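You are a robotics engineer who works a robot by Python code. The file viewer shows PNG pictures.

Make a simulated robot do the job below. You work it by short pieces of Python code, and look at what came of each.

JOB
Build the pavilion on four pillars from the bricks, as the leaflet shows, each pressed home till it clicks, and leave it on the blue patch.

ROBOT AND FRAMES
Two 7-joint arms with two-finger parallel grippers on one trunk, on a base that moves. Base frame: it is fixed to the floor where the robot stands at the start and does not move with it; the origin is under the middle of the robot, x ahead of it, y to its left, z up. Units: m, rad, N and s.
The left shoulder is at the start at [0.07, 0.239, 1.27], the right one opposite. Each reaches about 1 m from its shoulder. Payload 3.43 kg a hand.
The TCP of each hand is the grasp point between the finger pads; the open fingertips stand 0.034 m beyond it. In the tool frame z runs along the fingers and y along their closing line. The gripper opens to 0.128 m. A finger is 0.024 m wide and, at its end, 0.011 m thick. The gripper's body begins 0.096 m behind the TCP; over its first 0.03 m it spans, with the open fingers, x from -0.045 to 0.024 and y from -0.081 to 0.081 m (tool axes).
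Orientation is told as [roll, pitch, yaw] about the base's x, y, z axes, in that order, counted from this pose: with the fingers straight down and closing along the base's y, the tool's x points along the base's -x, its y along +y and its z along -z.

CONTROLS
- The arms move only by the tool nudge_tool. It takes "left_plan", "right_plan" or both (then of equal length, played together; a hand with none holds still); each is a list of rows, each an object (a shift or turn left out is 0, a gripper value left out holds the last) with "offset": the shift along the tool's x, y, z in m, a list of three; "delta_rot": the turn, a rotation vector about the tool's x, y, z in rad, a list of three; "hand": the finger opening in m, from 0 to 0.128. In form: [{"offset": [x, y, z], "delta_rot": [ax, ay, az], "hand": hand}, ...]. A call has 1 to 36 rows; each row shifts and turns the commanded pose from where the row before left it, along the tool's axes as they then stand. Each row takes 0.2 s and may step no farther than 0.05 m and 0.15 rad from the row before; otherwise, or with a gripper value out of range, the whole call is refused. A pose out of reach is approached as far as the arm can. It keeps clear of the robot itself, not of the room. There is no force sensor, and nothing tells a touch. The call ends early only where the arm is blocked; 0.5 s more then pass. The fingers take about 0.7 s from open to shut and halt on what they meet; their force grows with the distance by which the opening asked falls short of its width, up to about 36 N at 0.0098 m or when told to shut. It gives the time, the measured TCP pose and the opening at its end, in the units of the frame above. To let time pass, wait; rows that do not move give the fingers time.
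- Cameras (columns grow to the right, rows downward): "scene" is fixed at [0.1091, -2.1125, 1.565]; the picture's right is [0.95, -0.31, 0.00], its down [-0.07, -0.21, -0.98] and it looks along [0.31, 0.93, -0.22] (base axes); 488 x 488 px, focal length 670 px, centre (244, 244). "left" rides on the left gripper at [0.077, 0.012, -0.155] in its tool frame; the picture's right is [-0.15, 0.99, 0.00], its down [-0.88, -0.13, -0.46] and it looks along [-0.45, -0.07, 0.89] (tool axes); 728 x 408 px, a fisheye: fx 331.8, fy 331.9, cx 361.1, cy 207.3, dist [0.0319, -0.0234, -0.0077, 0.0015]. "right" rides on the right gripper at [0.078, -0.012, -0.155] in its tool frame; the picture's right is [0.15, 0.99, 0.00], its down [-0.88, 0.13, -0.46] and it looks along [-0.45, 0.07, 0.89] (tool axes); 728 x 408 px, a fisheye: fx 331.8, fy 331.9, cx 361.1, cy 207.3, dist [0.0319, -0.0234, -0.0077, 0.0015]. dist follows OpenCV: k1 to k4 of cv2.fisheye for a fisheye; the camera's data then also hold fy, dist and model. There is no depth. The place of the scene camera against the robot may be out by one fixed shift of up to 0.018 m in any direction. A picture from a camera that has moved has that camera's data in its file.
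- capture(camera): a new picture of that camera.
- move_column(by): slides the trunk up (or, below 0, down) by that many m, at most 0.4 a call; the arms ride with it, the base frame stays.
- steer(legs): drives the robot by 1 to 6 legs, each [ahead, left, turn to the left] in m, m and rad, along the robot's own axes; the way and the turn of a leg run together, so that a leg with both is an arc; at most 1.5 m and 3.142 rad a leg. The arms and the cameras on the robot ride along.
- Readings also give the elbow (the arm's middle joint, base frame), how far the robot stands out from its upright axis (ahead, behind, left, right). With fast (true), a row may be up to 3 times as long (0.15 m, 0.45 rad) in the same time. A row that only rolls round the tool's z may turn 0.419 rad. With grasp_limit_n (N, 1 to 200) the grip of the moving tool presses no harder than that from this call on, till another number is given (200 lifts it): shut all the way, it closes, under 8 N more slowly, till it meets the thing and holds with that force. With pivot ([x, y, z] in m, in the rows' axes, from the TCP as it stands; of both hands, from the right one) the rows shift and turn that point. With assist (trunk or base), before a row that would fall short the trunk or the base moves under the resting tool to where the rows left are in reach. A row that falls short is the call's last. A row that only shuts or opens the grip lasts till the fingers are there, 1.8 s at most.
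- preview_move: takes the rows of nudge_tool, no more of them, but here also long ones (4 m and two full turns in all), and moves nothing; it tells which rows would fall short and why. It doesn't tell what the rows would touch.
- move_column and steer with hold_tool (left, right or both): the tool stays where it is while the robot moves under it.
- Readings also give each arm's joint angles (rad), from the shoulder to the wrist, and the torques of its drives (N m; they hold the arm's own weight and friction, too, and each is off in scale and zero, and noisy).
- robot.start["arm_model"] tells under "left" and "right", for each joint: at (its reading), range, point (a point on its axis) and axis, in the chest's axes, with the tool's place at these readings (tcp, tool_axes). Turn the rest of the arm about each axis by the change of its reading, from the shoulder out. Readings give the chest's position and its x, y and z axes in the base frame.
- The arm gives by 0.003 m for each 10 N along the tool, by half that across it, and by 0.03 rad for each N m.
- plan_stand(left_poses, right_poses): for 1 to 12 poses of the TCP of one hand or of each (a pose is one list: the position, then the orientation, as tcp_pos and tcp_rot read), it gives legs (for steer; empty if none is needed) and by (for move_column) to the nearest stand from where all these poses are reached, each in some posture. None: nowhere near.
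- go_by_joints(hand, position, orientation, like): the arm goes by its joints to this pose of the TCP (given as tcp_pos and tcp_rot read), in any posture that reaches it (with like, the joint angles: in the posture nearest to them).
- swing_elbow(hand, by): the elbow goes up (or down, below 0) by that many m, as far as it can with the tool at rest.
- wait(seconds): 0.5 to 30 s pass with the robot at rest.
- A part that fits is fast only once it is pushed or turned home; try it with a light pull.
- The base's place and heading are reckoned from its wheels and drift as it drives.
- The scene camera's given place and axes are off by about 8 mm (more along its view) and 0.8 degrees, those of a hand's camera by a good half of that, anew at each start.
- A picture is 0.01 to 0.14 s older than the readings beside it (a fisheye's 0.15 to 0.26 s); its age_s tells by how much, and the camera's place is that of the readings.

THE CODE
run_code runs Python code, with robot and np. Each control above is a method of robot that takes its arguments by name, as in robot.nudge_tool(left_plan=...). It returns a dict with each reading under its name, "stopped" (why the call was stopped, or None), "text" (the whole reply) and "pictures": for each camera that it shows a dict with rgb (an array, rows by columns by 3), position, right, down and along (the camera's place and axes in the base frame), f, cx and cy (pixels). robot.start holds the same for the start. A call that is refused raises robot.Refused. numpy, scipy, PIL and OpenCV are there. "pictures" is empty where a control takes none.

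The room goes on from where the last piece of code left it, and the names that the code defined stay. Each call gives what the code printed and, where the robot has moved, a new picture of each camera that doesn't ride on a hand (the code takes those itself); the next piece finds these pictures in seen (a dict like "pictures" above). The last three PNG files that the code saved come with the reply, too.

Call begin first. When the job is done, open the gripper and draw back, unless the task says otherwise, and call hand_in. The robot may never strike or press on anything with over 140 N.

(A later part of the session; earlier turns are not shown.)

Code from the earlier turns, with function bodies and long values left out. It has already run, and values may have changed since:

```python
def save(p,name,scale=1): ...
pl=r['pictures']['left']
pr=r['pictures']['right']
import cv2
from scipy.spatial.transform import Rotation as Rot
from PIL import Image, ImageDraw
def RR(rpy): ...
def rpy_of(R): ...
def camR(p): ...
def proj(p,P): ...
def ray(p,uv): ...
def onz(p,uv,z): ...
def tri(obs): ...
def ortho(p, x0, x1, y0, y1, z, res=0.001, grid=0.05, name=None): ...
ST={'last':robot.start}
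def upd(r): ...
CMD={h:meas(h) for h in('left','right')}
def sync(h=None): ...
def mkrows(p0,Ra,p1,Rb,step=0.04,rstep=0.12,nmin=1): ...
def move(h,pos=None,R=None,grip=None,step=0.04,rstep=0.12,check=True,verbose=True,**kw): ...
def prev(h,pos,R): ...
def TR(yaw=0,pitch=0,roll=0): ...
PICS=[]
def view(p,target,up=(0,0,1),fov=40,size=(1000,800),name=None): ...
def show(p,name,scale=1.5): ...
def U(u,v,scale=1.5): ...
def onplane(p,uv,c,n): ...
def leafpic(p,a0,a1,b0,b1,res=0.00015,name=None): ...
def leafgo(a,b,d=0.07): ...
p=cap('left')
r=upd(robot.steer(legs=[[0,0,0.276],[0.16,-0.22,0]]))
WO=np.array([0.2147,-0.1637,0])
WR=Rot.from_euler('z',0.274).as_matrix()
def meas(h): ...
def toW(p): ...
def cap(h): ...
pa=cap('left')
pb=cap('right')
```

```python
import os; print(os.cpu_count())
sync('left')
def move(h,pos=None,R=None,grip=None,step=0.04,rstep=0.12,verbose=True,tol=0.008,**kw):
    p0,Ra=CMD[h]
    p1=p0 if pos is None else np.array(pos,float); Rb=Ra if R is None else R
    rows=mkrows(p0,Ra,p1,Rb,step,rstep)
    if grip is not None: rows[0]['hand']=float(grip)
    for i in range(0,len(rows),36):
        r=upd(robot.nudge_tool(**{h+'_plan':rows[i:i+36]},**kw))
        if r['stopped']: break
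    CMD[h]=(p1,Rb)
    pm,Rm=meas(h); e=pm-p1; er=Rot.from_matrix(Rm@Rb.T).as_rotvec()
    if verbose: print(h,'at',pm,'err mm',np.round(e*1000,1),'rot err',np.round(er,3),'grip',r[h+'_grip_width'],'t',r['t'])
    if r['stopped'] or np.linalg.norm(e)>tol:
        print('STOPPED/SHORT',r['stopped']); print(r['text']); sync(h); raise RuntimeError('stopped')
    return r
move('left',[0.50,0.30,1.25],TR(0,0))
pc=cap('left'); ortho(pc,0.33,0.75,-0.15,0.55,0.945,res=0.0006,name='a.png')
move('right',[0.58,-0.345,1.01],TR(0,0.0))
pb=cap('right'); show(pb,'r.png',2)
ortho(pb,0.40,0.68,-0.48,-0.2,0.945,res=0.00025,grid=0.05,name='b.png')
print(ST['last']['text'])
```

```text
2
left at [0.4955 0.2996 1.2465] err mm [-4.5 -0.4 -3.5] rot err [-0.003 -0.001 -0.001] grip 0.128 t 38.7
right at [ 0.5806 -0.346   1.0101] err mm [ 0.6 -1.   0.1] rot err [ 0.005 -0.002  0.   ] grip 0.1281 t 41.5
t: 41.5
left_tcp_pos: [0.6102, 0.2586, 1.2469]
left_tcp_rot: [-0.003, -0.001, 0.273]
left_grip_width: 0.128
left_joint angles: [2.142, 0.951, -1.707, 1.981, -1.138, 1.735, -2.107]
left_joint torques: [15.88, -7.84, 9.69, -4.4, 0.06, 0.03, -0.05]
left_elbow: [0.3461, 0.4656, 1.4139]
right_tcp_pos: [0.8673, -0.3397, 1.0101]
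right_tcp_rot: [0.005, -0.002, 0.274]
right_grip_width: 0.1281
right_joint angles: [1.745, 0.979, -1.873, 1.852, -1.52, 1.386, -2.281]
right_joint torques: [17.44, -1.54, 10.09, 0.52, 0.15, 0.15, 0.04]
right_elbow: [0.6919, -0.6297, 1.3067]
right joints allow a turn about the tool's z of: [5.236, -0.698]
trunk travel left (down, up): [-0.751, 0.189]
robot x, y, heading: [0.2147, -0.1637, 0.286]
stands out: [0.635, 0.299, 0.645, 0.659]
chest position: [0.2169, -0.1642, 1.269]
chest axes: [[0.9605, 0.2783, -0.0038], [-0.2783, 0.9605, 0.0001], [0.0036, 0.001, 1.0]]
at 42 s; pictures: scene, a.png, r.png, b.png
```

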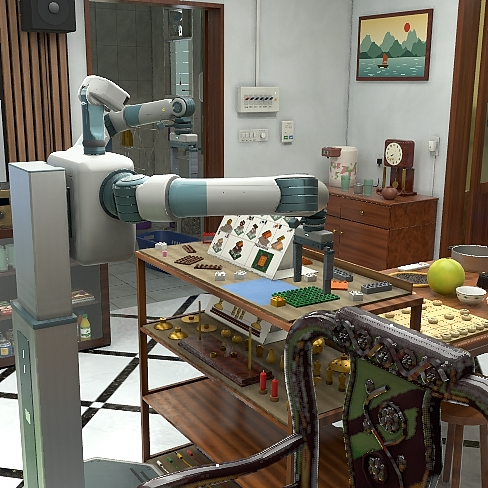

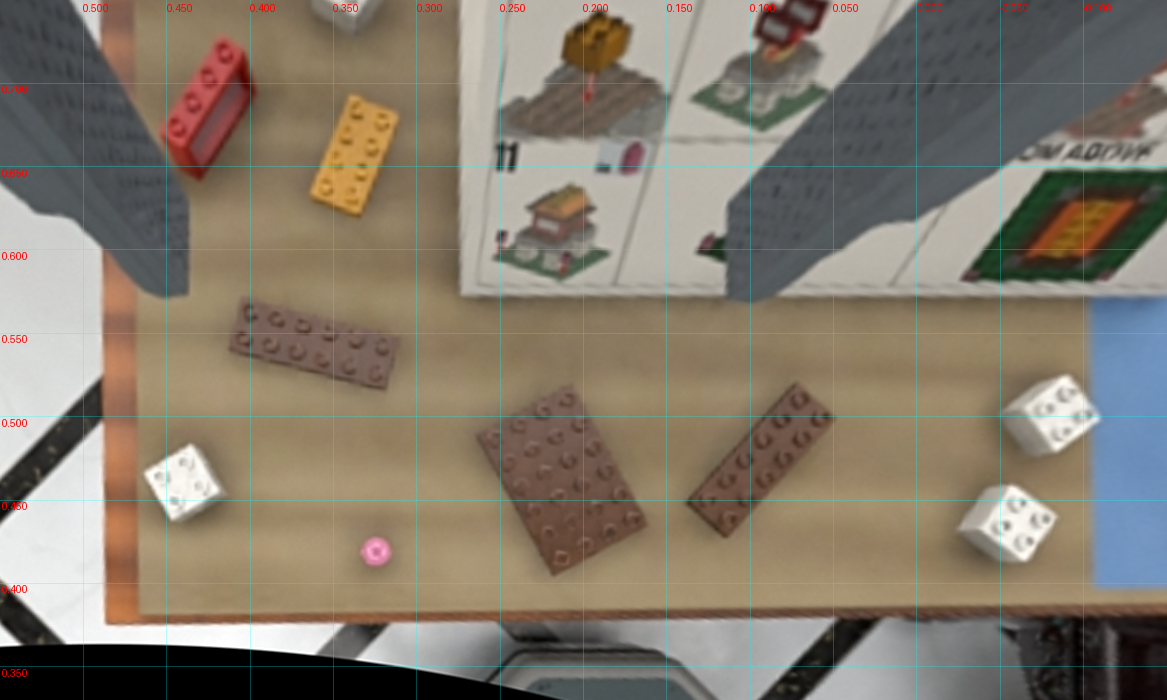

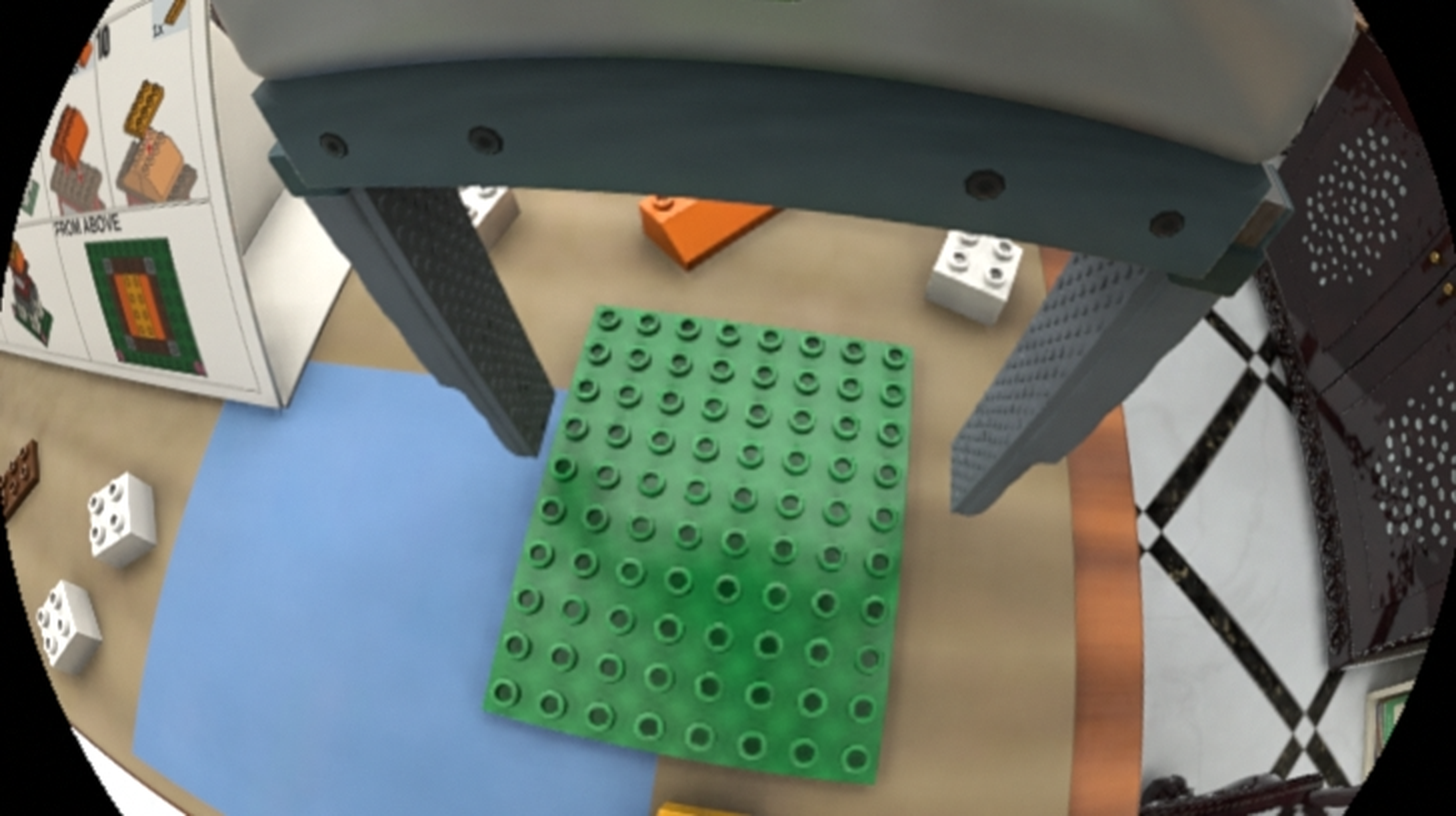

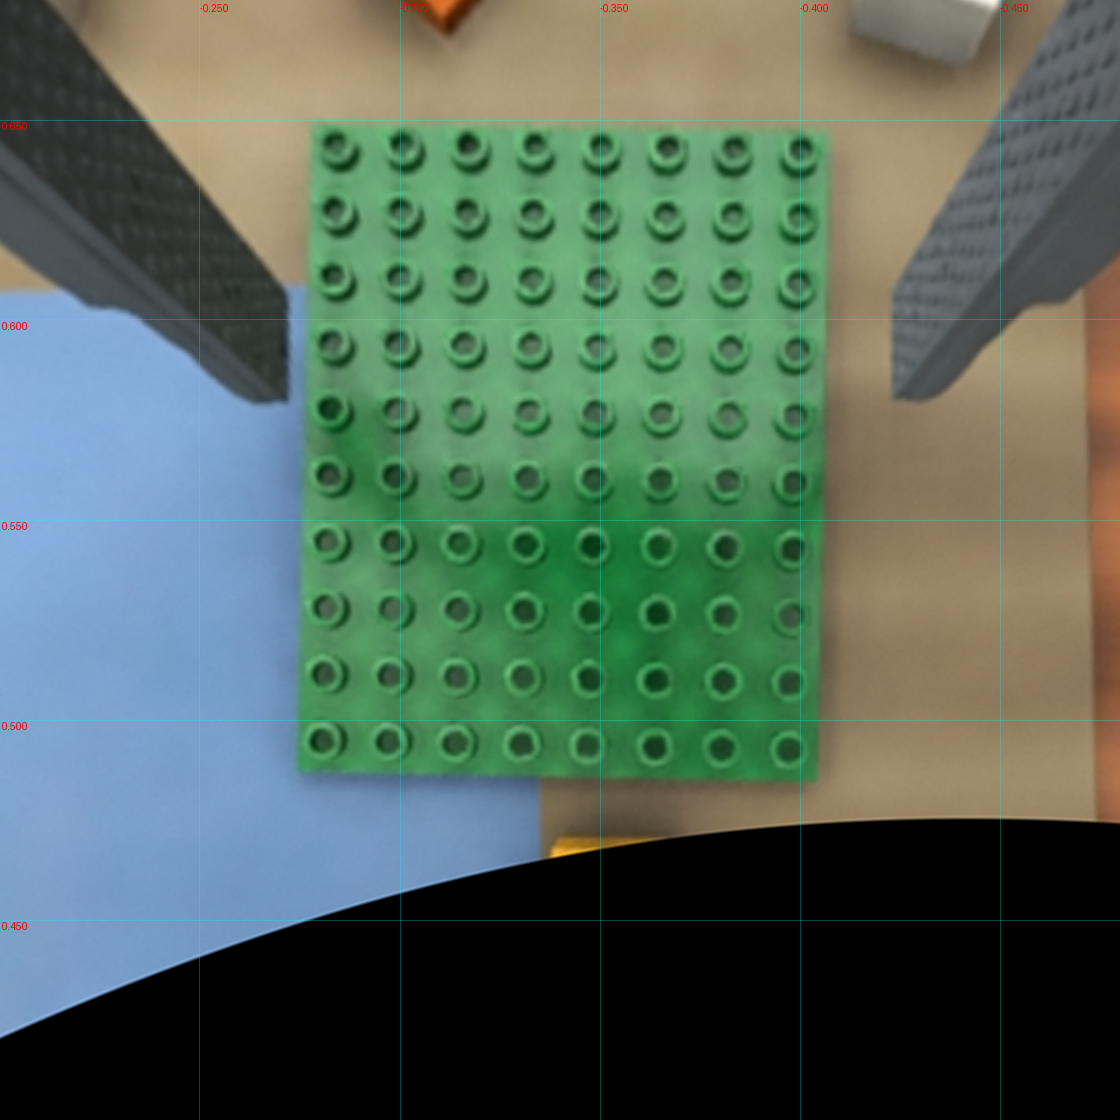

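```python
CALR=[pb]
for pos,ypr in [([0.58,-0.345,1.08],(0,0,0)),([0.55,-0.30,1.05],(0.4,0,0)),([0.55,-0.33,1.05],(0,-0.35,0)),([0.59,-0.34,1.05],(0,0.25,0)),([0.58,-0.33,1.05],(0,0,0.3)),([0.58,-0.35,1.05],(0,0,-0.3)),([0.58,-0.36,1.02],(-0.8,0,0)),([0.565,-0.37,1.02],(-1.57,0,0)),([0.55,-0.36,1.03],(-2.3,0,0)),([0.54,-0.34,1.03],(-3.0,0,0))]:
    move('right',pos,TR(*ypr)); upd(robot.wait(seconds=0.5)); CALR.append(cap('right'))
def sheet(ps,name,cols=3,sc=0.66):
    ims=[cv2.resize(np.ascontiguousarray(p['rgb'][::-1,::-1]),None,fx=sc,fy=sc,interpolation=cv2.INTER_AREA) for p in ps]
    while len(ims)%cols: ims.append(ims[0]*0)
    Image.fromarray(np.vstack([np.hstack(ims[i:i+cols]) for i in range(0,len(ims),cols)])).save(name)
sheet(CALR,'a.png')
for p in CALR:
    t,R=p['tcp']; print(R.T@(p['position']-t), Rot.from_matrix(R.T@camR(p)).as_rotvec())
```

```text
right at [ 0.5794 -0.3464  1.0795] err mm [-0.6 -1.4 -0.5] rot err [ 0.005 -0.002  0.   ] grip 0.1281 t 42.5
right at [ 0.5507 -0.2991  1.0513] err mm [0.7 0.9 1.3] rot err [0.001 0.    0.001] grip 0.1281 t 44.3
right at [ 0.5517 -0.3301  1.0508] err mm [ 1.7 -0.1  0.8] rot err [-0.001  0.001 -0.004] grip 0.1281 t 46.4
right at [ 0.5896 -0.3404  1.0509] err mm [-0.4 -0.4  0.9] rot err [ 0.001 -0.002 -0.003] grip 0.1281 t 48.5
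right at [ 0.5809 -0.3306  1.0497] err mm [ 0.9 -0.6 -0.3] rot err [-0.     0.002  0.002] grip 0.1281 t 50.4
right at [ 0.5812 -0.3507  1.0491] err mm [ 1.2 -0.7 -0.9] rot err [ 0.003 -0.002  0.   ] grip 0.1281 t 53.2
right at [ 0.5802 -0.3619  1.0198] err mm [ 0.2 -1.9 -0.2] rot err [ 0.004  0.001 -0.002] grip 0.1281 t 56.0
right at [ 0.5653 -0.3694  1.0205] err mm [0.3 0.6 0.5] rot err [0.003 0.    0.001] grip 0.1281 t 58.3
right at [ 0.5497 -0.3613  1.0286] err mm [-0.3 -1.3 -1.4] rot err [0.003 0.001 0.   ] grip 0.1281 t 61.1
right at [ 0.5411 -0.3408  1.0298] err mm [ 1.1 -0.8 -0.2] rot err [ 0.    -0.002 -0.002] grip 0.1281 t 63.4
[ 0.0788 -0.0109 -0.1552] [-0.3904 -0.3349  1.3951]
[ 0.0781 -0.011  -0.1557] [-0.3899 -0.3384  1.3926]
[ 0.0782 -0.0129 -0.1551] [-0.3888 -0.337   1.3947]
[ 0.0784 -0.0121 -0.1569] [-0.3898 -0.3361  1.3957]
[ 0.0763 -0.0105 -0.156 ] [-0.3864 -0.3376  1.3964]
[ 0.0782 -0.0107 -0.1557] [-0.3905 -0.3353  1.3957]
[ 0.0775 -0.0105 -0.1558] [-0.3874 -0.3357  1.395 ]
[ 0.0776 -0.0111 -0.1555] [-0.3914 -0.3341  1.396 ]
[ 0.0767 -0.0119 -0.1559] [-0.3896 -0.3356  1.3966]
[ 0.076  -0.0112 -0.156 ] [-0.3894 -0.3365  1.3929]
[ 0.0773 -0.0116 -0.1559] [-0.3887 -0.336   1.3961]
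at 64 s; pictures: scene, a.png
```

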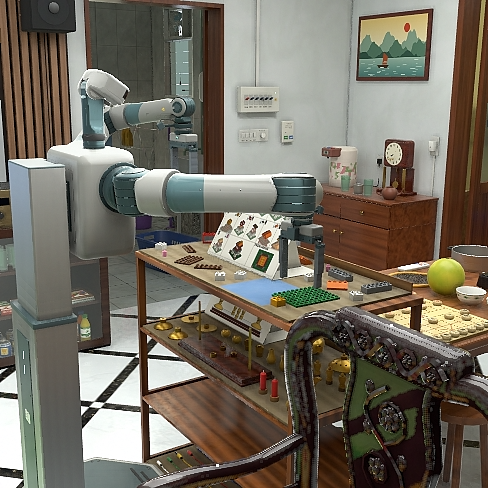

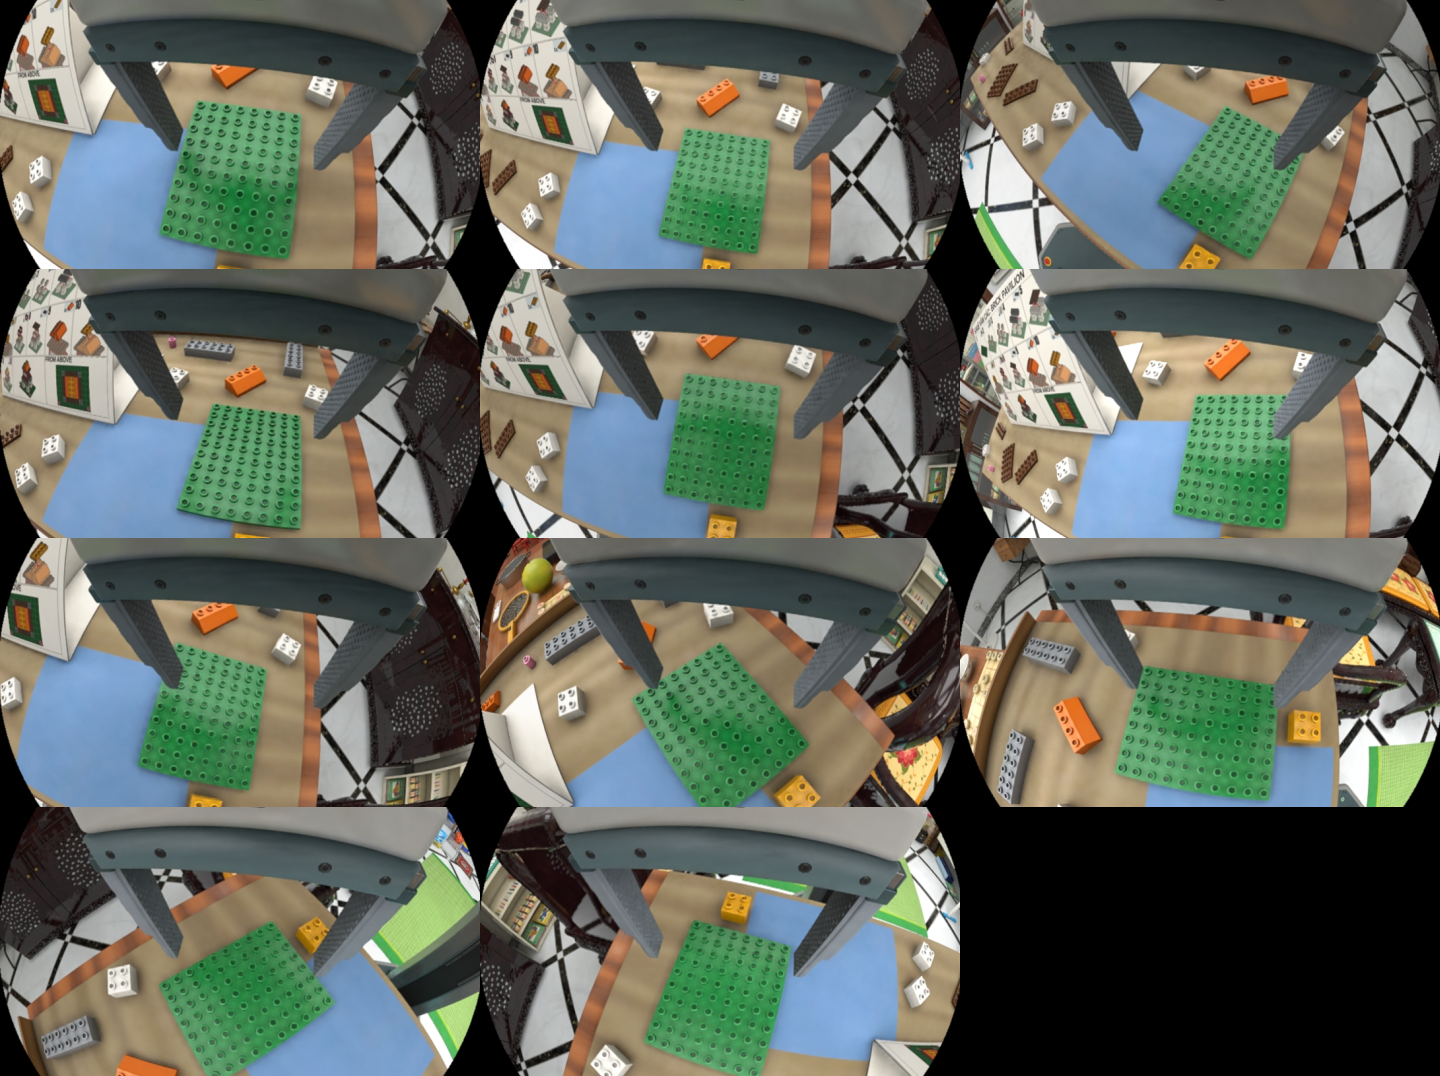

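```python
move('right',[0.58,-0.345,1.05],TR(-1.5,0,0))
def crop(p,P,half=40,z=8):
    u,v=np.round(proj(p,P)).astype(int)
    im=cv2.getRectSubPix(p['rgb'],(2*half+1,2*half+1),(float(u),float(v)))
    return cv2.resize(im,None,fx=z,fy=z,interpolation=cv2.INTER_CUBIC)[::-1,::-1]
Image.fromarray(np.vstack([np.hstack([crop(CALR[3],[0.49,-0.29,0.945]),crop(CALR[8],[0.455,-0.36,0.95])]),np.hstack([crop(CALR[0],[0.68,-0.435,0.95]),crop(CALR[8],[0.70,-0.32,0.95])])])).save('a.png')
```

```text
right at [ 0.5797 -0.3457  1.0501] err mm [-0.3 -0.7  0.1] rot err [ 0.001  0.002 -0.003] grip 0.1281 t 67.0
at 67 s; pictures: scene, a.png
```

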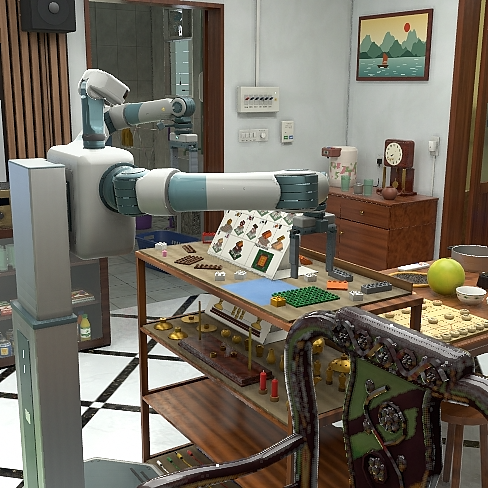

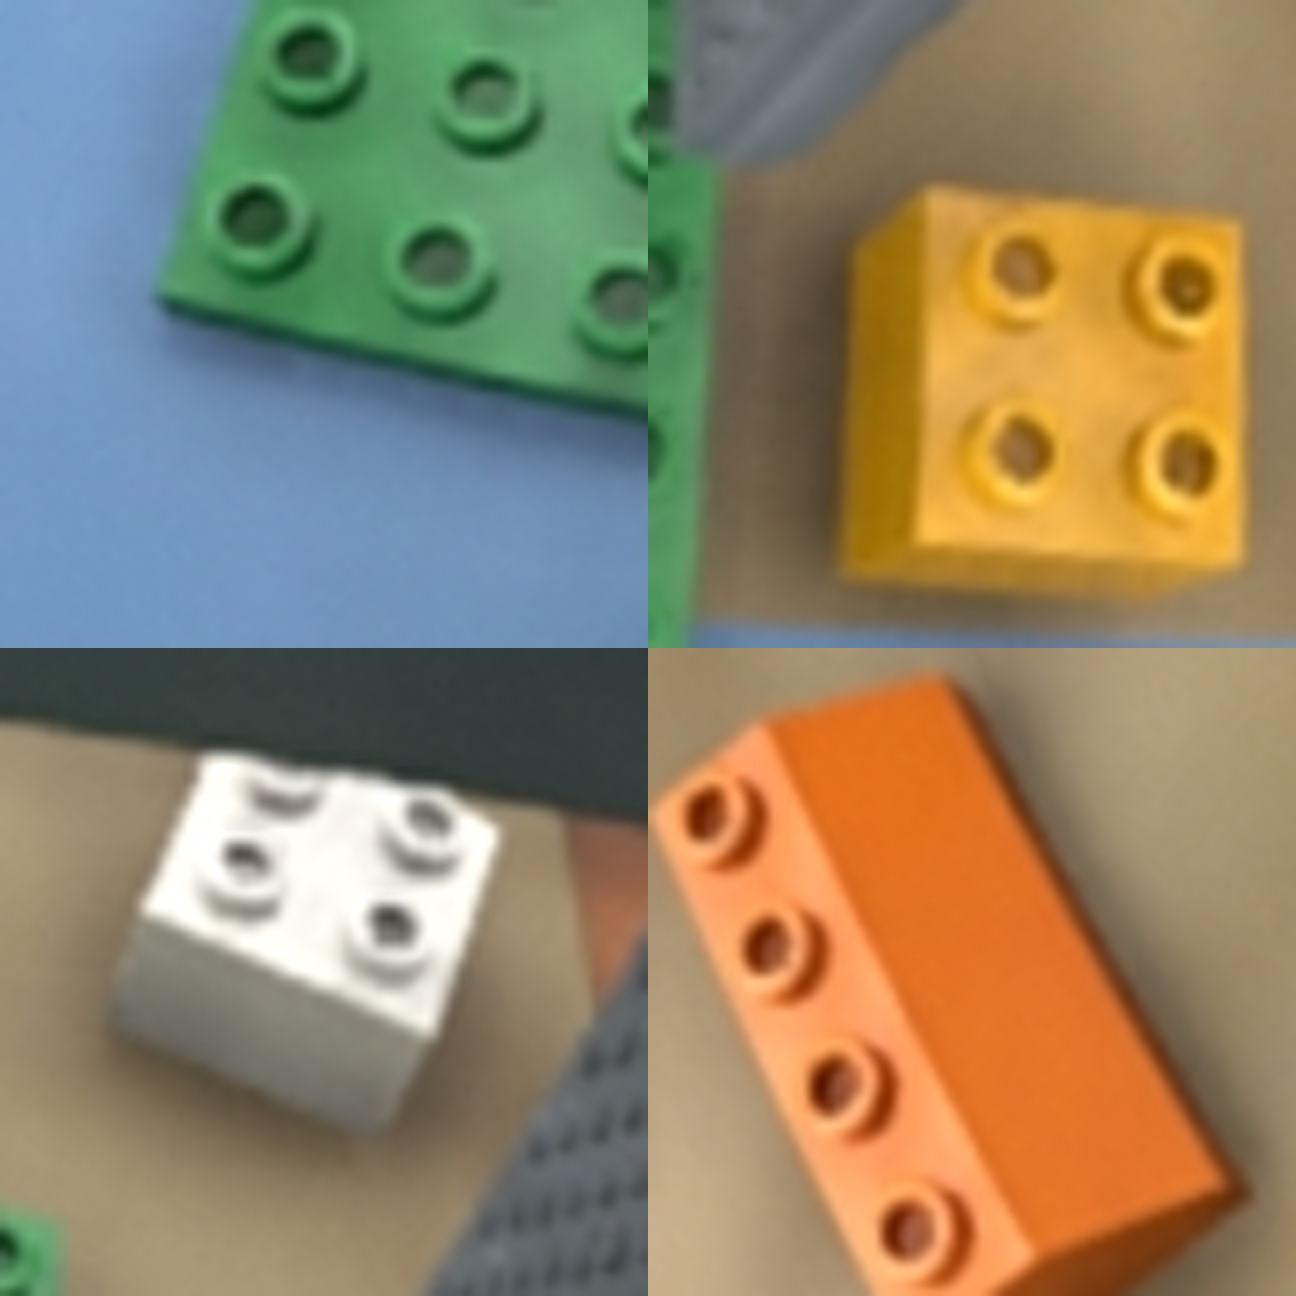

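```python
lib=r'''
from scipy.spatial import ConvexHull
from scipy.optimize import least_squares
from scipy import ndimage as ndi
DIM=dict(pitch=0.016,gap=0.0002,hs=0.0036,rs=0.0047,rd=0.0027,hb=0.0192,hp=0.0064,lip=0.0034)
def T4(p=(0,0,0),R=None,yaw=0):
    T=np.eye(4); T[:3,:3]=Rot.from_euler('z',yaw).as_matrix() if R is None else R; T[:3,3]=p; return T
def ap(T,P): return np.asarray(P)@T[:3,:3].T+T[:3,3]
inv=np.linalg.inv
def yawof(T): return np.arctan2(T[1,0],T[0,0])
def desc(T): return 'xyz mm %s rpy deg %s'%(np.round(T[:3,3]*1000,2),np.round(np.degrees(Rot.from_matrix(T[:3,:3]).as_euler('xyz')),2))
def part(nx,ny,h,kind='box'):
    D=DIM; a=(nx*D['pitch']-D['gap'])/2; b=(ny*D['pitch']-D['gap'])/2
    st=[((i-(nx-1)/2)*D['pitch'],(j-(ny-1)/2)*D['pitch'],h) for i in range(nx) for j in range(ny)]
    if kind=='round':
        n=20; an=np.arange(n)*2*np.pi/n; r=a
        V=np.array([(r*np.cos(t),r*np.sin(t),z) for z in(0,h) for t in an])
        E=[(k+i,k+(i+1)%n) for k in(0,n) for i in range(n)]
    else:
        prof=[(-a,0),(a,0),(a,h),(-a,h)]
        if kind=='slope':   # slope falls toward +x
            prof=[(-a,0),(a,0),(a,D['lip']),(0,h),(-a,h)]; st=[s for s in st if s[0]<0]
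        n=len(prof); V=np.array([(x,y,z) for y in(-b,b) for x,z in prof])
        E=[(k+i,k+(i+1)%n) for k in(0,n) for i in range(n)]+[(i,i+n) for i in range(n)]
    P=[];Tn=[];K=[]
    for i,j in E:
        L=np.linalg.norm(V[j]-V[i]); d=(V[j]-V[i])/L
        ts=np.arange(0.0015,L-0.001,0.001) if kind!='round' else np.array([0.25,0.75])*L
        for t in ts:
            q=V[i]+d*t; P.append(q);Tn.append(d);K.append(2 if q[2]<1e-6 else 0)
    an=np.arange(12)*2*np.pi/12
    for s in st:
        for t in an:
            P.append(np.array(s)+[D['rd']*np.cos(t),D['rd']*np.sin(t),D['hs']]);Tn.append([-np.sin(t),np.cos(t),0]);K.append(1)
    eq=np.unique(np.round(ConvexHull(V).equations,7),axis=0)
    return dict(nx=nx,ny=ny,h=h,kind=kind,V=V,E=E,P=np.array(P),T=np.array(Tn,float),K=np.array(K),eq=eq,st=np.array(st))
def solid(V):
    V=np.array(V,float); return dict(eq=np.unique(np.round(ConvexHull(V).equations,7),axis=0),st=np.zeros((0,3)))
def blocked(C,P,m,T,shr=0.00008):
    Ti=inv(T); c=ap(Ti,C); q=ap(Ti,P); d=c-q
    n=m['eq'][:,:3]; o=m['eq'][:,3]+shr
    f0=q@n.T+o; dn=d@n.T
    with np.errstate(divide='ignore',invalid='ignore'): t=-f0/dn
    lo=np.where(dn<0,t,-np.inf).max(1); hi=np.where(dn>0,t,np.inf).min(1)
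    b=(np.maximum(lo,0)<np.minimum(hi,1))&~((dn==0)&(f0>0)).any(1)
    if len(m['st']):
        h=m['st'][0,2]; t0=np.maximum((h-q[:,2])/d[:,2],0); t1=(h+DIM['hs']-1e-4-q[:,2])/d[:,2]
        k=np.where(t1>t0)[0]
        if len(k):
            A=q[k,:2]+d[k,:2]*t0[k,None]; B=d[k,:2]*(t1-t0)[k,None]
            S=m['st'][None,:,:2]-A[:,None]; s=np.clip((S*B[:,None]).sum(-1)/((B*B).sum(-1)[:,None]+1e-14),0,1)
            b[k]|=(np.linalg.norm(S-s[...,None]*B[:,None],axis=-1)<DIM['rs']+0.0008).any(1)
    return b
def fingers(g):
    out=[]
    for s in(-1,1):
        out.append(solid([(x*w,s*(g/2+y),z) for x in(-1,1) for w,y,z in[(0.0135,-0.0008,0.0355),(0.0135,0.013,0.0355),(0.019,-0.0008,-0.1),(0.019,0.024,-0.1),(0.015,0.021,0.0)]]))
    out.append(solid([(x,y,z) for x in(-0.045,0.027) for y in(-0.085,0.085) for z in(-0.094,-0.15)]))
    return out
def prep(p):
    if 'F' not in p:
        f=p['rgb'].astype(np.float32); p['F']=[ndi.spline_filter(ndi.gaussian_filter(f[...,c],0.4),3) for c in range(3)]
        p['ok']=ndi.binary_erosion(ndi.binary_closing(f.max(-1)>6,iterations=2),iterations=3)
    return p['F']
def samp(p,uv):
    F=prep(p); return np.stack([ndi.map_coordinates(c,[uv[...,1],uv[...,0]],order=3,prefilter=False,mode='nearest') for c in F],-1)
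def visible(p,group,T,occ=(),use=None):
    """points (in group frame) of group=[(model,Tpart)] seen in p"""
    P=np.vstack([ap(t,m['P']) for i,(m,t) in enumerate(group) if use is None or i in use])
    Tn=np.vstack([m['T']@t[:3,:3].T for i,(m,t) in enumerate(group) if use is None or i in use])
    K=np.hstack([m['K'] for i,(m,t) in enumerate(group) if use is None or i in use])
    W=ap(T,P); uv=proj(p,W); prep(p); H,Wd=p['ok'].shape
    k=(uv[:,0]>3)&(uv[:,0]<Wd-4)&(uv[:,1]>3)&(uv[:,1]<H-4)
    k[k]=p['ok'][uv[k,1].astype(int),uv[k,0].astype(int)]
    oc=[(m,T@t,0.00008) for m,t in group]+[(m,t,-0.0008) for m,t in occ]
    if p.get('Ttool') is not None: oc+=[(m,p['Ttool'],0) for m in fingers(p['grip'])]
    for m,t,s in oc:
        i=np.where(k)[0]
        if len(i): k[i[blocked(p['position'],W[i],m,t,s)]]=False
    return P[k],Tn[k],K[k]
def normals(p,W,Tw):
    uv=proj(p,W); t=proj(p,W+Tw*1e-4)-uv; L=np.linalg.norm(t,axis=1,keepdims=True); t/=L+1e-12
    return uv,np.stack([-t[:,1],t[:,0]],1),L[:,0]
def edges(p,P,Tn,K,T,rng):
    W=ap(T,P); uv,n,L=normals(p,W,Tn@T[:3,:3].T)
    ds=0.25; s=np.arange(-rng-ds*2,rng+ds*2+1e-6,ds)
    I=samp(p,uv[:,None]+s[None,:,None]*n[:,None]); G=(I[:,2:]-I[:,:-2])/(2*ds); s=s[1:-1]
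    g=np.linalg.norm(G,axis=-1)/1.5
    gd=np.maximum((G*(I[:,1:-1]**3)).sum(-1)/((I[:,1:-1]**3).sum(-1)+1),0)   # discs: dark inside (n points outward)
    g=np.where((K==1)[:,None],gd,g)
    pk=(g[:,1:-1]>=g[:,:-2])&(g[:,1:-1]>g[:,2:])
    sc=np.where(pk,g[:,1:-1]*np.exp(-0.5*(s[1:-1]/(0.8*rng))**2),0); j=sc.argmax(1)+1; i=np.arange(len(j))
    a,b,c=g[i,j-1],g[i,j],g[i,j+1]; off=s[j]+ds*np.clip(0.5*(a-c)/np.minimum(a-2*b+c,-1e-9),-1,1)
    w=np.where(sc.max(1)>0,np.clip((b-3)/12,0,1),0)*np.where(K==2,0.5,1)*np.clip(L/np.median(L),0,1)
    return uv+off[:,None]*n,n,w
def dT(T,x,ref=None):
    """x: 3 shifts, 3 turns about T's origin, in axes ref"""
    A=np.eye(3) if ref is None else ref
    N=T.copy(); N[:3,:3]=Rot.from_rotvec(A@x[3:]).as_matrix()@T[:3,:3]; N[:3,3]=T[:3,3]+A@x[:3]; return N
def fit(ps,group,T,dof=(0,1,5),occ=(),use=None,rngs=(3,2,1.5,1.25,1.25),ref=None,prior=None):
    if isinstance(ps,dict): ps=[ps]
    dof=list(dof); T0=T.copy(); A=np.eye(3) if ref is None else ref
    for it,rng in enumerate(rngs):
        if it in(0,2): vis=[visible(p,group,T,occ,use) for p in ps]
        ob=[(p,v[0])+edges(p,*v,T,rng) for p,v in zip(ps,vis) if len(v[0])]
        def res(y,pr=True):
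            x=np.zeros(6); x[dof]=y; N=dT(T,x,ref)
            r=np.hstack([((proj(p,ap(N,P))-q)*n).sum(1)*w for p,P,q,n,w in ob])
            if prior is not None and pr:
                e=np.r_[A.T@(N[:3,3]-T0[:3,3]),A.T@Rot.from_matrix(N[:3,:3]@T0[:3,:3].T).as_rotvec()]
                r=np.r_[r,np.repeat((e/np.array(prior))[dof]/10,100)]
            return r
        o=least_squares(res,np.zeros(len(dof)),loss='cauchy',f_scale=0.3*rng,x_scale=np.array([1e-3]*3+[2e-2]*3)[dof],max_nfev=12)
        r=res(o.x,False); x=np.zeros(6); x[dof]=o.x; T=dT(T,x,ref)
    w=np.hstack([b[4] for b in ob]); e=np.abs(r[w>0.2]/w[w>0.2])
    return T,dict(n=len(w),good=round(float((e<0.6).sum()/len(w)),2),med=round(float(np.median(e)),2))
def overlay(p,items,center=None,half=None,z=5,occ=()):
    """items: [(group,T,colour)]"""
    allo=[(m,T@t) for g,T,c in items for m,t in g]; pts=[]
    for g,T,c in items:
        P,_,K=visible(p,g,T,list(occ)+[(m,T2@t) for g2,T2,_ in items if g2 is not g or T2 is not T for m,t in g2]); pts.append((proj(p,ap(T,P)),c))
    a=np.vstack([q for q,c in pts])
    if center is None: cen=(a.min(0)+a.max(0))/2
    else: cen=proj(p,center)
    if half is None: half=((a.max(0)-a.min(0))/2+10).astype(int)
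    hx,hy=(half,half) if np.isscalar(half) else half
    cen=np.round(cen); im=cv2.getRectSubPix(p['rgb'],(2*int(hx)+1,2*int(hy)+1),(float(cen[0]),float(cen[1])))
    im=cv2.resize(im,None,fx=z,fy=z,interpolation=cv2.INTER_CUBIC)
    for q,c in pts:
        for u,v in (q-cen+[hx+.5,hy+.5])*z-.5: cv2.circle(im,(int(round(u)),int(round(v))),1,c,-1)
    return np.ascontiguousarray(im[::-1,::-1])
def tile(ims,name,cols=2):
    H=max(i.shape[0] for i in ims);W=max(i.shape[1] for i in ims)
    ims=[np.pad(i,((0,H-i.shape[0]),(0,W-i.shape[1]),(0,0))) for i in ims]
    while len(ims)%cols: ims.append(ims[0]*0)
    Image.fromarray(np.vstack([np.hstack(ims[i:i+cols]) for i in range(0,len(ims),cols)])).save(name)
'''
open('lib.py','w').write(lib); exec(lib)
NOM={}
for h,ps in(('right',CALR),):
    Ts=[inv(T4(*p['tcp']))@T4(p['position'],camR(p)) for p in ps]
    NOM[h]=T4(np.mean([t[:3,3] for t in Ts],0),Rot.from_matrix([t[:3,:3] for t in Ts]).mean().as_matrix())
for p in CALR: p['Ttool']=T4(*p['tcp'])
G=[(part(10,8,DIM['hp']),np.eye(4))]
Tp=T4([0.5655,-0.3405,0.9415],yaw=-0.02)
import time; t0=time.time()
FT=[]
for p in CALR:
    T,i=fit(p,G,Tp,dof=range(6),rngs=(6,5,4,3,2,1.5,1.25)); print(desc(T),i); FT.append(T)
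print(time.time()-t0)
tile([overlay(CALR[k],[(G,FT[k],(255,0,0))],z=3) for k in(0,3,6,9)],'a.png')
```

```text
xyz mm [ 566.08 -341.14  943.36] rpy deg [-0.87  0.27 -1.2 ] {'n': 1528, 'good': 0.87, 'med': 0.25}
xyz mm [ 566.33 -341.83  943.03] rpy deg [-1.28  0.13 -1.13] {'n': 1530, 'good': 0.88, 'med': 0.25}
xyz mm [ 567.76 -340.91  941.37] rpy deg [-0.57  3.04 -0.78] {'n': 1484, 'good': 0.54, 'med': 0.41}
xyz mm [ 565.35 -341.98  942.37] rpy deg [-0.01  2.99 -1.06] {'n': 1604, 'good': 0.51, 'med': 0.39}
xyz mm [ 566.14 -341.25  942.77] rpy deg [-1.24  0.05 -0.99] {'n': 1528, 'good': 0.9, 'med': 0.26}
xyz mm [ 565.79 -341.09  941.62] rpy deg [-0.95  0.29 -1.03] {'n': 1389, 'good': 0.92, 'med': 0.22}
xyz mm [ 566.65 -341.31  944.29] rpy deg [-0.51  0.28 -1.2 ] {'n': 1436, 'good': 0.9, 'med': 0.24}
xyz mm [ 563.48 -340.65  943.83] rpy deg [-0.1   0.62 -1.23] {'n': 1430, 'good': 0.9, 'med': 0.24}
xyz mm [ 561.2  -337.3   944.29] rpy deg [ 0.31  0.68 -1.12] {'n': 1463, 'good': 0.87, 'med': 0.27}
xyz mm [ 561.46 -335.34  943.73] rpy deg [ 0.84  0.43 -1.04] {'n': 1467, 'good': 0.89, 'med': 0.26}
xyz mm [ 564.2  -342.21  941.95] rpy deg [ 0.63  0.83 -1.08] {'n': 1495, 'good': 0.23, 'med': 0.25}
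7.794311761856079
at 67 s; pictures: a.png
```

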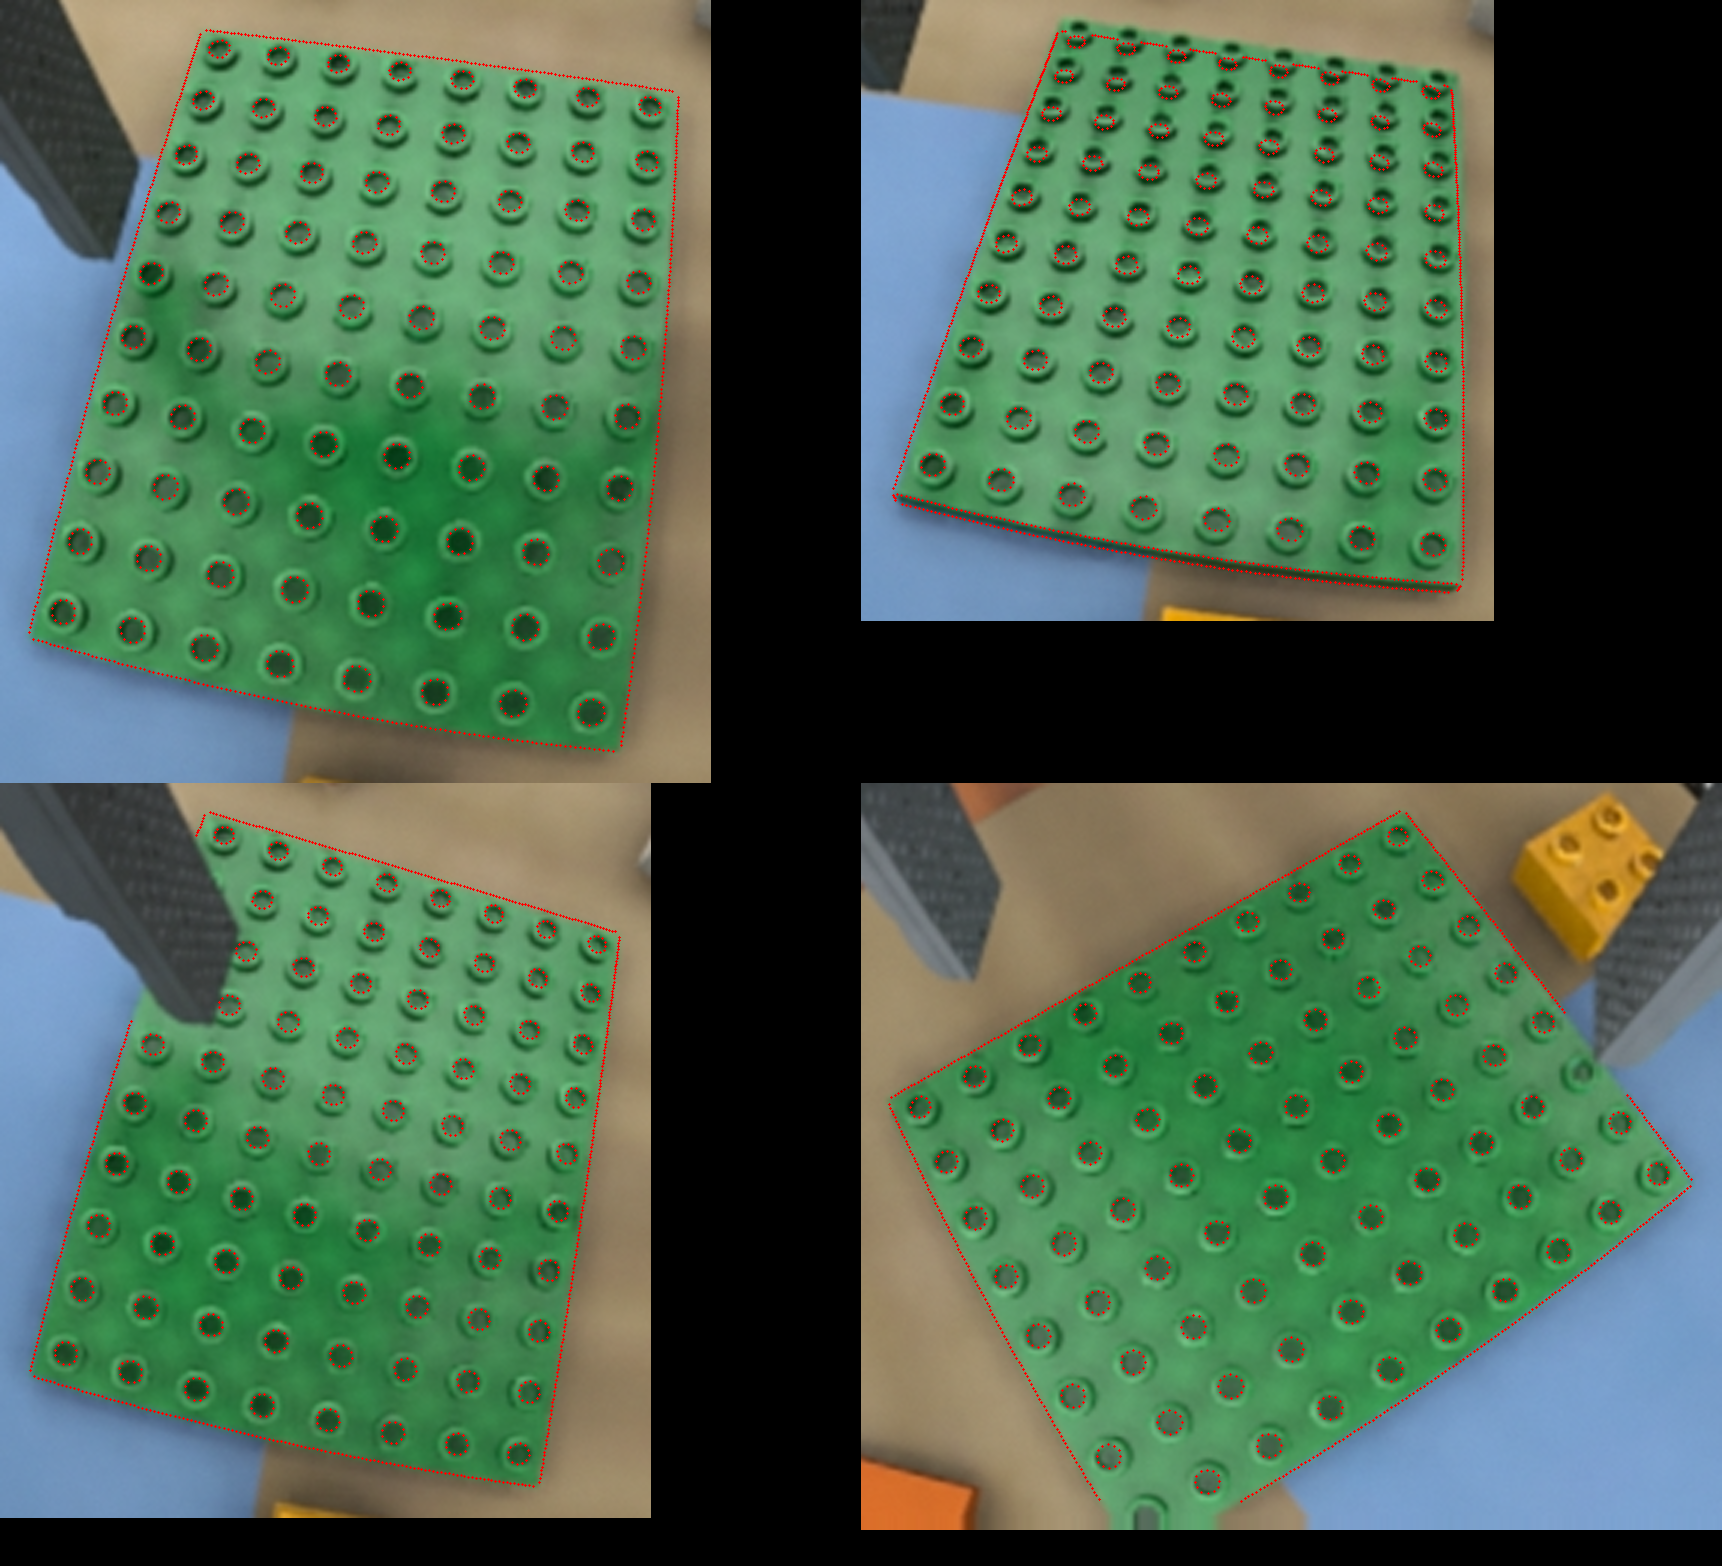

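```python
def mfit(p,G,T,starts,**kw):
    best=None
    for x in starts:
        try: N,i=fit(p,G,dT(T,np.array(x,float)),**kw)
        except Exception as e: continue
        if best is None or i['good']>best[1]['good']: best=(N,i)
        if i['good']>0.85: break
    return best
for k,T in((2,FT[0]),(3,FT[0]),(10,FT[9])):
    T,i=mfit(CALR[k],G,T,[[0]*6,[.002,0,0,0,0,0],[0,.002,0,0,0,0],[0,-.002,0,0,0,0],[-.002,0,0,0,0,0]],dof=range(6),rngs=(5,4,3,2,1.5,1.25)); FT[k]=T; print(desc(T),i)
# dims
def dimfit(ps,Ts):
    obs=[]
    for p,T in zip(ps,Ts):
        P,Tn,K=visible(p,G,T); q,n,w=edges(p,P,Tn,K,T,1.5); obs.append((p,T,P,Tn,K,q,n,w))
    def res(y):
        out=[]
        for k,(p,T,P,Tn,K,q,n,w) in enumerate(obs):
            Q=P.copy(); rad=np.cross(Tn,[0,0,1.]); d=K==1
            Q[d]+=rad[d]*y[0]; Q[d,2]+=y[1]; e=~d; Q[e]+=rad[e]*np.sign((rad[e]*P[e]).sum(1))[:,None]*y[2]; Q[K==2,2]-=y[3]
            out.append(((proj(p,ap(dT(T,y[4+6*k:10+6*k]),Q))-q)*n).sum(1)*w)
        return np.hstack(out)
    o=least_squares(res,np.zeros(4+6*len(ps)),loss='cauchy',f_scale=0.4,x_scale=1e-3,max_nfev=15); print('d rd,hs,halfwidth,hp mm',o.x[:4]*1000)
dimfit(CALR,FT)
def handeye(Ts_hand,Ts_camplate,X0,P0):
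    def res(y):
        X=dT(X0,y[:6]); Pw=dT(P0,np.r_[y[6:]]); out=[]
        for Th,Tc in zip(Ts_hand,Ts_camplate):
            E=Th@X@Tc; out.append(np.r_[(E[:3,3]-Pw[:3,3])*1000,Rot.from_matrix(E[:3,:3]@Pw[:3,:3].T).as_rotvec()*200])
        return np.hstack(out)
    o=least_squares(res,np.zeros(12),x_scale=1e-3); print(np.round(o.fun.reshape(-1,6),2)); print('rms',o.fun.reshape(-1,6).std(0))
    print('corr',o.x[:6]); Pw=dT(P0,o.x[6:]); print(desc(Pw)); return dT(X0,o.x[:6]),Pw
Tcam=[T4(p['position'],camR(p)) for p in CALR]; Tcp=[inv(a)@b for a,b in zip(Tcam,FT)]
Xa,Pa=handeye([t@inv(NOM['right']) for t in Tcam],Tcp,NOM['right'],Tp)
Xb,Pb=handeye([T4(*p['tcp']) for p in CALR],Tcp,NOM['right'],Tp)
```

```text
xyz mm [ 568.39 -341.28  944.07] rpy deg [-0.88 -0.12 -1.11] {'n': 1483, 'good': 0.88, 'med': 0.25}
xyz mm [ 566.15 -342.4   944.7 ] rpy deg [-0.85  0.12 -1.46] {'n': 1607, 'good': 0.89, 'med': 0.19}
xyz mm [ 564.25 -332.76  943.37] rpy deg [ 0.76  0.01 -1.19] {'n': 1446, 'good': 0.89, 'med': 0.26}
d rd,hs,halfwidth,hp mm [ 0.0858  0.8641 -0.2274 -0.346 ]
[[-0.46 -0.12 -0.    0.05  0.22 -0.15]
 [ 0.13  0.24 -0.34 -1.38 -0.24  0.08]
 [ 0.45 -0.21  0.05  0.16  0.08  0.14]
 [-0.09 -0.82  0.78 -0.34 -0.3  -0.14]
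 [-0.03  0.51 -0.44 -1.12 -0.52 -0.19]
 [-0.38  0.33 -1.07 -0.24  0.1   0.09]
 [ 0.11  0.22  0.04  1.3   0.54  0.1 ]
 [ 0.32 -0.1   0.37  1.17 -0.41 -0.29]
 [-0.13  0.61  0.7   0.27 -0.38  0.11]
 [-0.19 -0.63  0.08  0.39  0.14  0.38]
 [ 0.28 -0.02 -0.19 -0.26  0.77 -0.14]]
rms [0.2739 0.4237 0.4973 0.7804 0.3956 0.186 ]
corr [ 0.0021  0.0006  0.0002 -0.0147 -0.005  -0.0043]
xyz mm [ 565.49 -336.93  943.73] rpy deg [-0.04 -0.07 -0.9 ]
[[ 0.64 -0.92  0.53 -0.27  0.14 -0.24]
 [-0.09  0.24 -0.4  -1.13  0.15 -0.31]
 [-0.13  1.66  0.64  0.26  0.15  0.09]
 [ 0.38 -0.07 -0.08 -0.28 -0.31 -0.06]
 [-1.02  0.47 -0.41 -0.73 -0.74  0.05]
 [-0.11 -1.01 -1.23 -0.56  0.24  0.19]
 [ 0.32  0.07  0.2   1.49  0.03  0.17]
 [-0.34 -0.96  0.61  0.76 -0.07 -0.25]
 [ 0.08  1.01  0.61  0.25 -0.26  0.36]
 [ 0.43  0.21 -0.18  0.45 -0.09 -0.04]
 [-0.17 -0.7  -0.29 -0.25  0.77  0.04]]
rms [0.4343 0.818  0.5582 0.7048 0.3625 0.1964]
corr [ 0.0018  0.001  -0.001  -0.0145 -0.0049 -0.0013]
xyz mm [ 565.94 -336.79  944.93] rpy deg [-0.04 -0.04 -1.08]
at 67 s; pictures: none, as the robot has not moved
```

```python
DIM.update(hs=0.0045,rd=0.0028,gap=0.0004)
G=[(part(10,8,DIM['hp']),np.eye(4))]
for k,p in enumerate(CALR):
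    FT[k],i=fit(p,G,FT[k],dof=range(6),rngs=(2,1.5,1.25,1.25)); print(desc(FT[k]),i)
dimfit(CALR,FT)
Tcp=[inv(a)@b for a,b in zip(Tcam,FT)]
Xa,Pa=handeye([t@inv(NOM['right']) for t in Tcam],Tcp,NOM['right'],Tp)
# lens + pitch test
obs=[]
for p,T in zip(CALR,FT):
    P,Tn,K=visible(p,G,T); q,n,w=edges(p,P,Tn,K,T,1.5); obs.append((p,T,P,Tn,K,q,n,w))
def res(y):
    out=[]
    for k,(p,T,P,Tn,K,q,n,w) in enumerate(obs):
        pp=dict(p); pp['f']=p['f']*(1+y[0]); pp['fy']=p['fy']*(1+y[1]); pp['cx']=p['cx']+y[2]*300; pp['cy']=p['cy']+y[3]*300
        out.append(((proj(pp,ap(dT(T,y[4+6*k:10+6*k]),P))-q)*n).sum(1)*w)
    return np.hstack(out)
o=least_squares(res,np.zeros(4+6*len(obs)),loss='cauchy',f_scale=0.4,x_scale=1e-3,max_nfev=15); print(o.x[:4]*[1,1,300,300],o.cost,res(o.x*0).std(),o.fun.std())
```

```text
xyz mm [ 565.94 -341.15  942.99] rpy deg [-0.64  0.31 -1.17] {'n': 1485, 'good': 0.97, 'med': 0.16}
xyz mm [ 566.22 -341.85  942.7 ] rpy deg [-0.97  0.15 -1.12] {'n': 1530, 'good': 0.92, 'med': 0.2}
xyz mm [ 568.26 -341.27  943.62] rpy deg [-0.69 -0.04 -1.09] {'n': 1458, 'good': 0.95, 'med': 0.17}
xyz mm [ 565.99 -342.38  944.19] rpy deg [-0.72  0.27 -1.44] {'n': 1590, 'good': 0.93, 'med': 0.18}
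xyz mm [ 566.11 -341.26  942.56] rpy deg [-1.03  0.11 -0.99] {'n': 1528, 'good': 0.95, 'med': 0.19}
xyz mm [ 565.71 -341.14  941.18] rpy deg [-0.65  0.22 -1.02] {'n': 1367, 'good': 0.98, 'med': 0.15}
xyz mm [ 566.54 -341.31  943.91] rpy deg [-0.65  0.27 -1.23] {'n': 1410, 'good': 0.97, 'med': 0.17}
xyz mm [ 563.37 -340.61  943.52] rpy deg [-0.25  0.63 -1.23] {'n': 1408, 'good': 0.97, 'med': 0.16}
xyz mm [ 561.16 -337.19  944.16] rpy deg [ 0.2   0.67 -1.12] {'n': 1461, 'good': 0.96, 'med': 0.17}
xyz mm [ 561.51 -335.26  943.51] rpy deg [ 0.56  0.45 -1.02] {'n': 1439, 'good': 0.97, 'med': 0.17}
xyz mm [ 564.34 -332.76  943.14] rpy deg [ 0.54  0.04 -1.16] {'n': 1426, 'good': 0.98, 'med': 0.16}
d rd,hs,halfwidth,hp mm [-0.0128 -0.0478 -0.1331 -0.3279]
[[-0.42  0.   -0.09  0.36  0.25 -0.09]
 [ 0.1   0.12 -0.38 -0.78 -0.29  0.1 ]
 [ 0.39 -0.21  0.02  0.28 -0.01  0.18]
 [-0.09 -0.79  0.65 -0.24  0.14 -0.27]
 [-0.01  0.45 -0.38 -0.95 -0.44 -0.05]
 [-0.41  0.34 -1.08  0.34 -0.19  0.19]
 [ 0.19  0.16 -0.13  0.32  0.33 -0.1 ]
 [ 0.35 -0.08  0.37  0.51 -0.12 -0.32]
 [-0.11  0.62  0.91  0.28 -0.16  0.05]
 [-0.21 -0.62  0.2   0.14  0.14  0.4 ]
 [ 0.23  0.   -0.1  -0.25  0.35 -0.08]]
rms [0.2665 0.4031 0.5156 0.4698 0.2484 0.1992]
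corr [ 0.0016  0.0014  0.0003 -0.0116 -0.0036 -0.0028]
xyz mm [ 565.49 -336.98  943.2 ] rpy deg [-0.07  0.04 -0.98]
[-0.0095 -0.0101 -0.9813 -1.3252] 325.47899714002034 0.24382285834382805 0.24237237344925522
at 67 s; pictures: none, as the robot has not moved
```

```python
def bundle(obs,Th,X0,P0,free):
    nf=5
    def res(y):
        z=y[:nf]*free; X=dT(X0,y[nf:nf+6]); Pw=dT(P0,y[nf+6:nf+12]); out=[]
        for k,(p,T,P,Tn,K,q,n,w) in enumerate(obs):
            e=y[nf+12+6*k:nf+18+6*k]; C=dT(Th[k],e)@X
            pp=dict(p); pp['f']=p['f']*(1+z[0]); pp['fy']=p['fy']*(1+z[0]); pp['cx']=p['cx']+z[1]*300; pp['cy']=p['cy']+z[2]*300; pp['dist']=p['dist']+[z[4],0,0,0]
            pp['position']=C[:3,3]; pp['right'],pp['down'],pp['along']=C[:3,:3].T
            r=((proj(pp,ap(Pw,P*[1+z[3],1+z[3],1]))-q)*n).sum(1)*w
            out.append(np.sign(r)*0.4*np.sqrt(np.log1p((r/0.4)**2))/0.25/3); out.append(e/np.array([4e-4]*3+[1e-3]*3))
        out.append(y[:nf]*1e-3)
        return np.hstack(out)
    o=least_squares(res,np.zeros(nf+12+6*len(obs)),x_scale=1e-3,max_nfev=12)
    sd=np.sqrt(np.diag(np.linalg.inv(o.jac.T@o.jac)))
    print('f,cx,cy,scale,k1',o.x[:nf]*[1,300,300,1,1],'sd',(sd[:nf]*[1,300,300,1,1])*free,'cost',o.cost); print(' X',o.x[nf:nf+6],'sd',sd[nf:nf+6]); Pw=dT(P0,o.x[nf+6:nf+12]); print(' ',desc(Pw),o.x[nf+12:].reshape(-1,6).std(0)*1000)
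    return dT(X0,o.x[nf:nf+6]),Pw,o
Th=[t@inv(NOM['right']) for t in Tcam]
B0=bundle(obs,Th,Xa,Pa,np.array([0,0,0,0,0]))
B1=bundle(obs,Th,Xa,Pa,np.array([0,0,0,1,0]))
B2=bundle(obs,Th,Xa,Pa,np.array([1,1,1,1,0]))
```

```text
f,cx,cy,scale,k1 [0. 0. 0. 0. 0.] sd [0. 0. 0. 0. 0.] cost 607.5552959970153
 X [-0.      0.0001 -0.0001  0.0002 -0.      0.001 ] sd [0.0002 0.0003 0.0007 0.0008 0.0007 0.0031]
  xyz mm [ 565.5  -337.01  943.26] rpy deg [-0.06  0.05 -1.03] [0.2535 0.3797 0.4717 0.3232 0.2769 0.7845]
f,cx,cy,scale,k1 [ 0.      0.      0.     -0.0163  0.    ] sd [0.     0.     0.     0.0044 0.    ] cost 601.2717942244656
 X [-0.001   0.0002  0.0027  0.0003  0.0002  0.0008] sd [0.0003 0.0003 0.001  0.0008 0.0007 0.0031]
  xyz mm [ 565.34 -337.09  944.46] rpy deg [-0.05  0.05 -1.03] [0.2663 0.3631 0.4129 0.2993 0.2822 0.7885]
f,cx,cy,scale,k1 [-0.0046 -1.0992  0.7461 -0.014   0.    ] sd [0.0029 0.9635 0.9794 0.005  0.    ] cost 598.8678515674346
 X [-0.0015  0.0001  0.0032  0.0024 -0.0021  0.0019] sd [0.0004 0.0003 0.0011 0.0023 0.0024 0.0032]
  xyz mm [ 565.35 -337.09  944.36] rpy deg [-0.05  0.05 -1.02] [0.25   0.3567 0.4091 0.2869 0.2724 0.7618]
at 67 s; pictures: none, as the robot has not moved
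```

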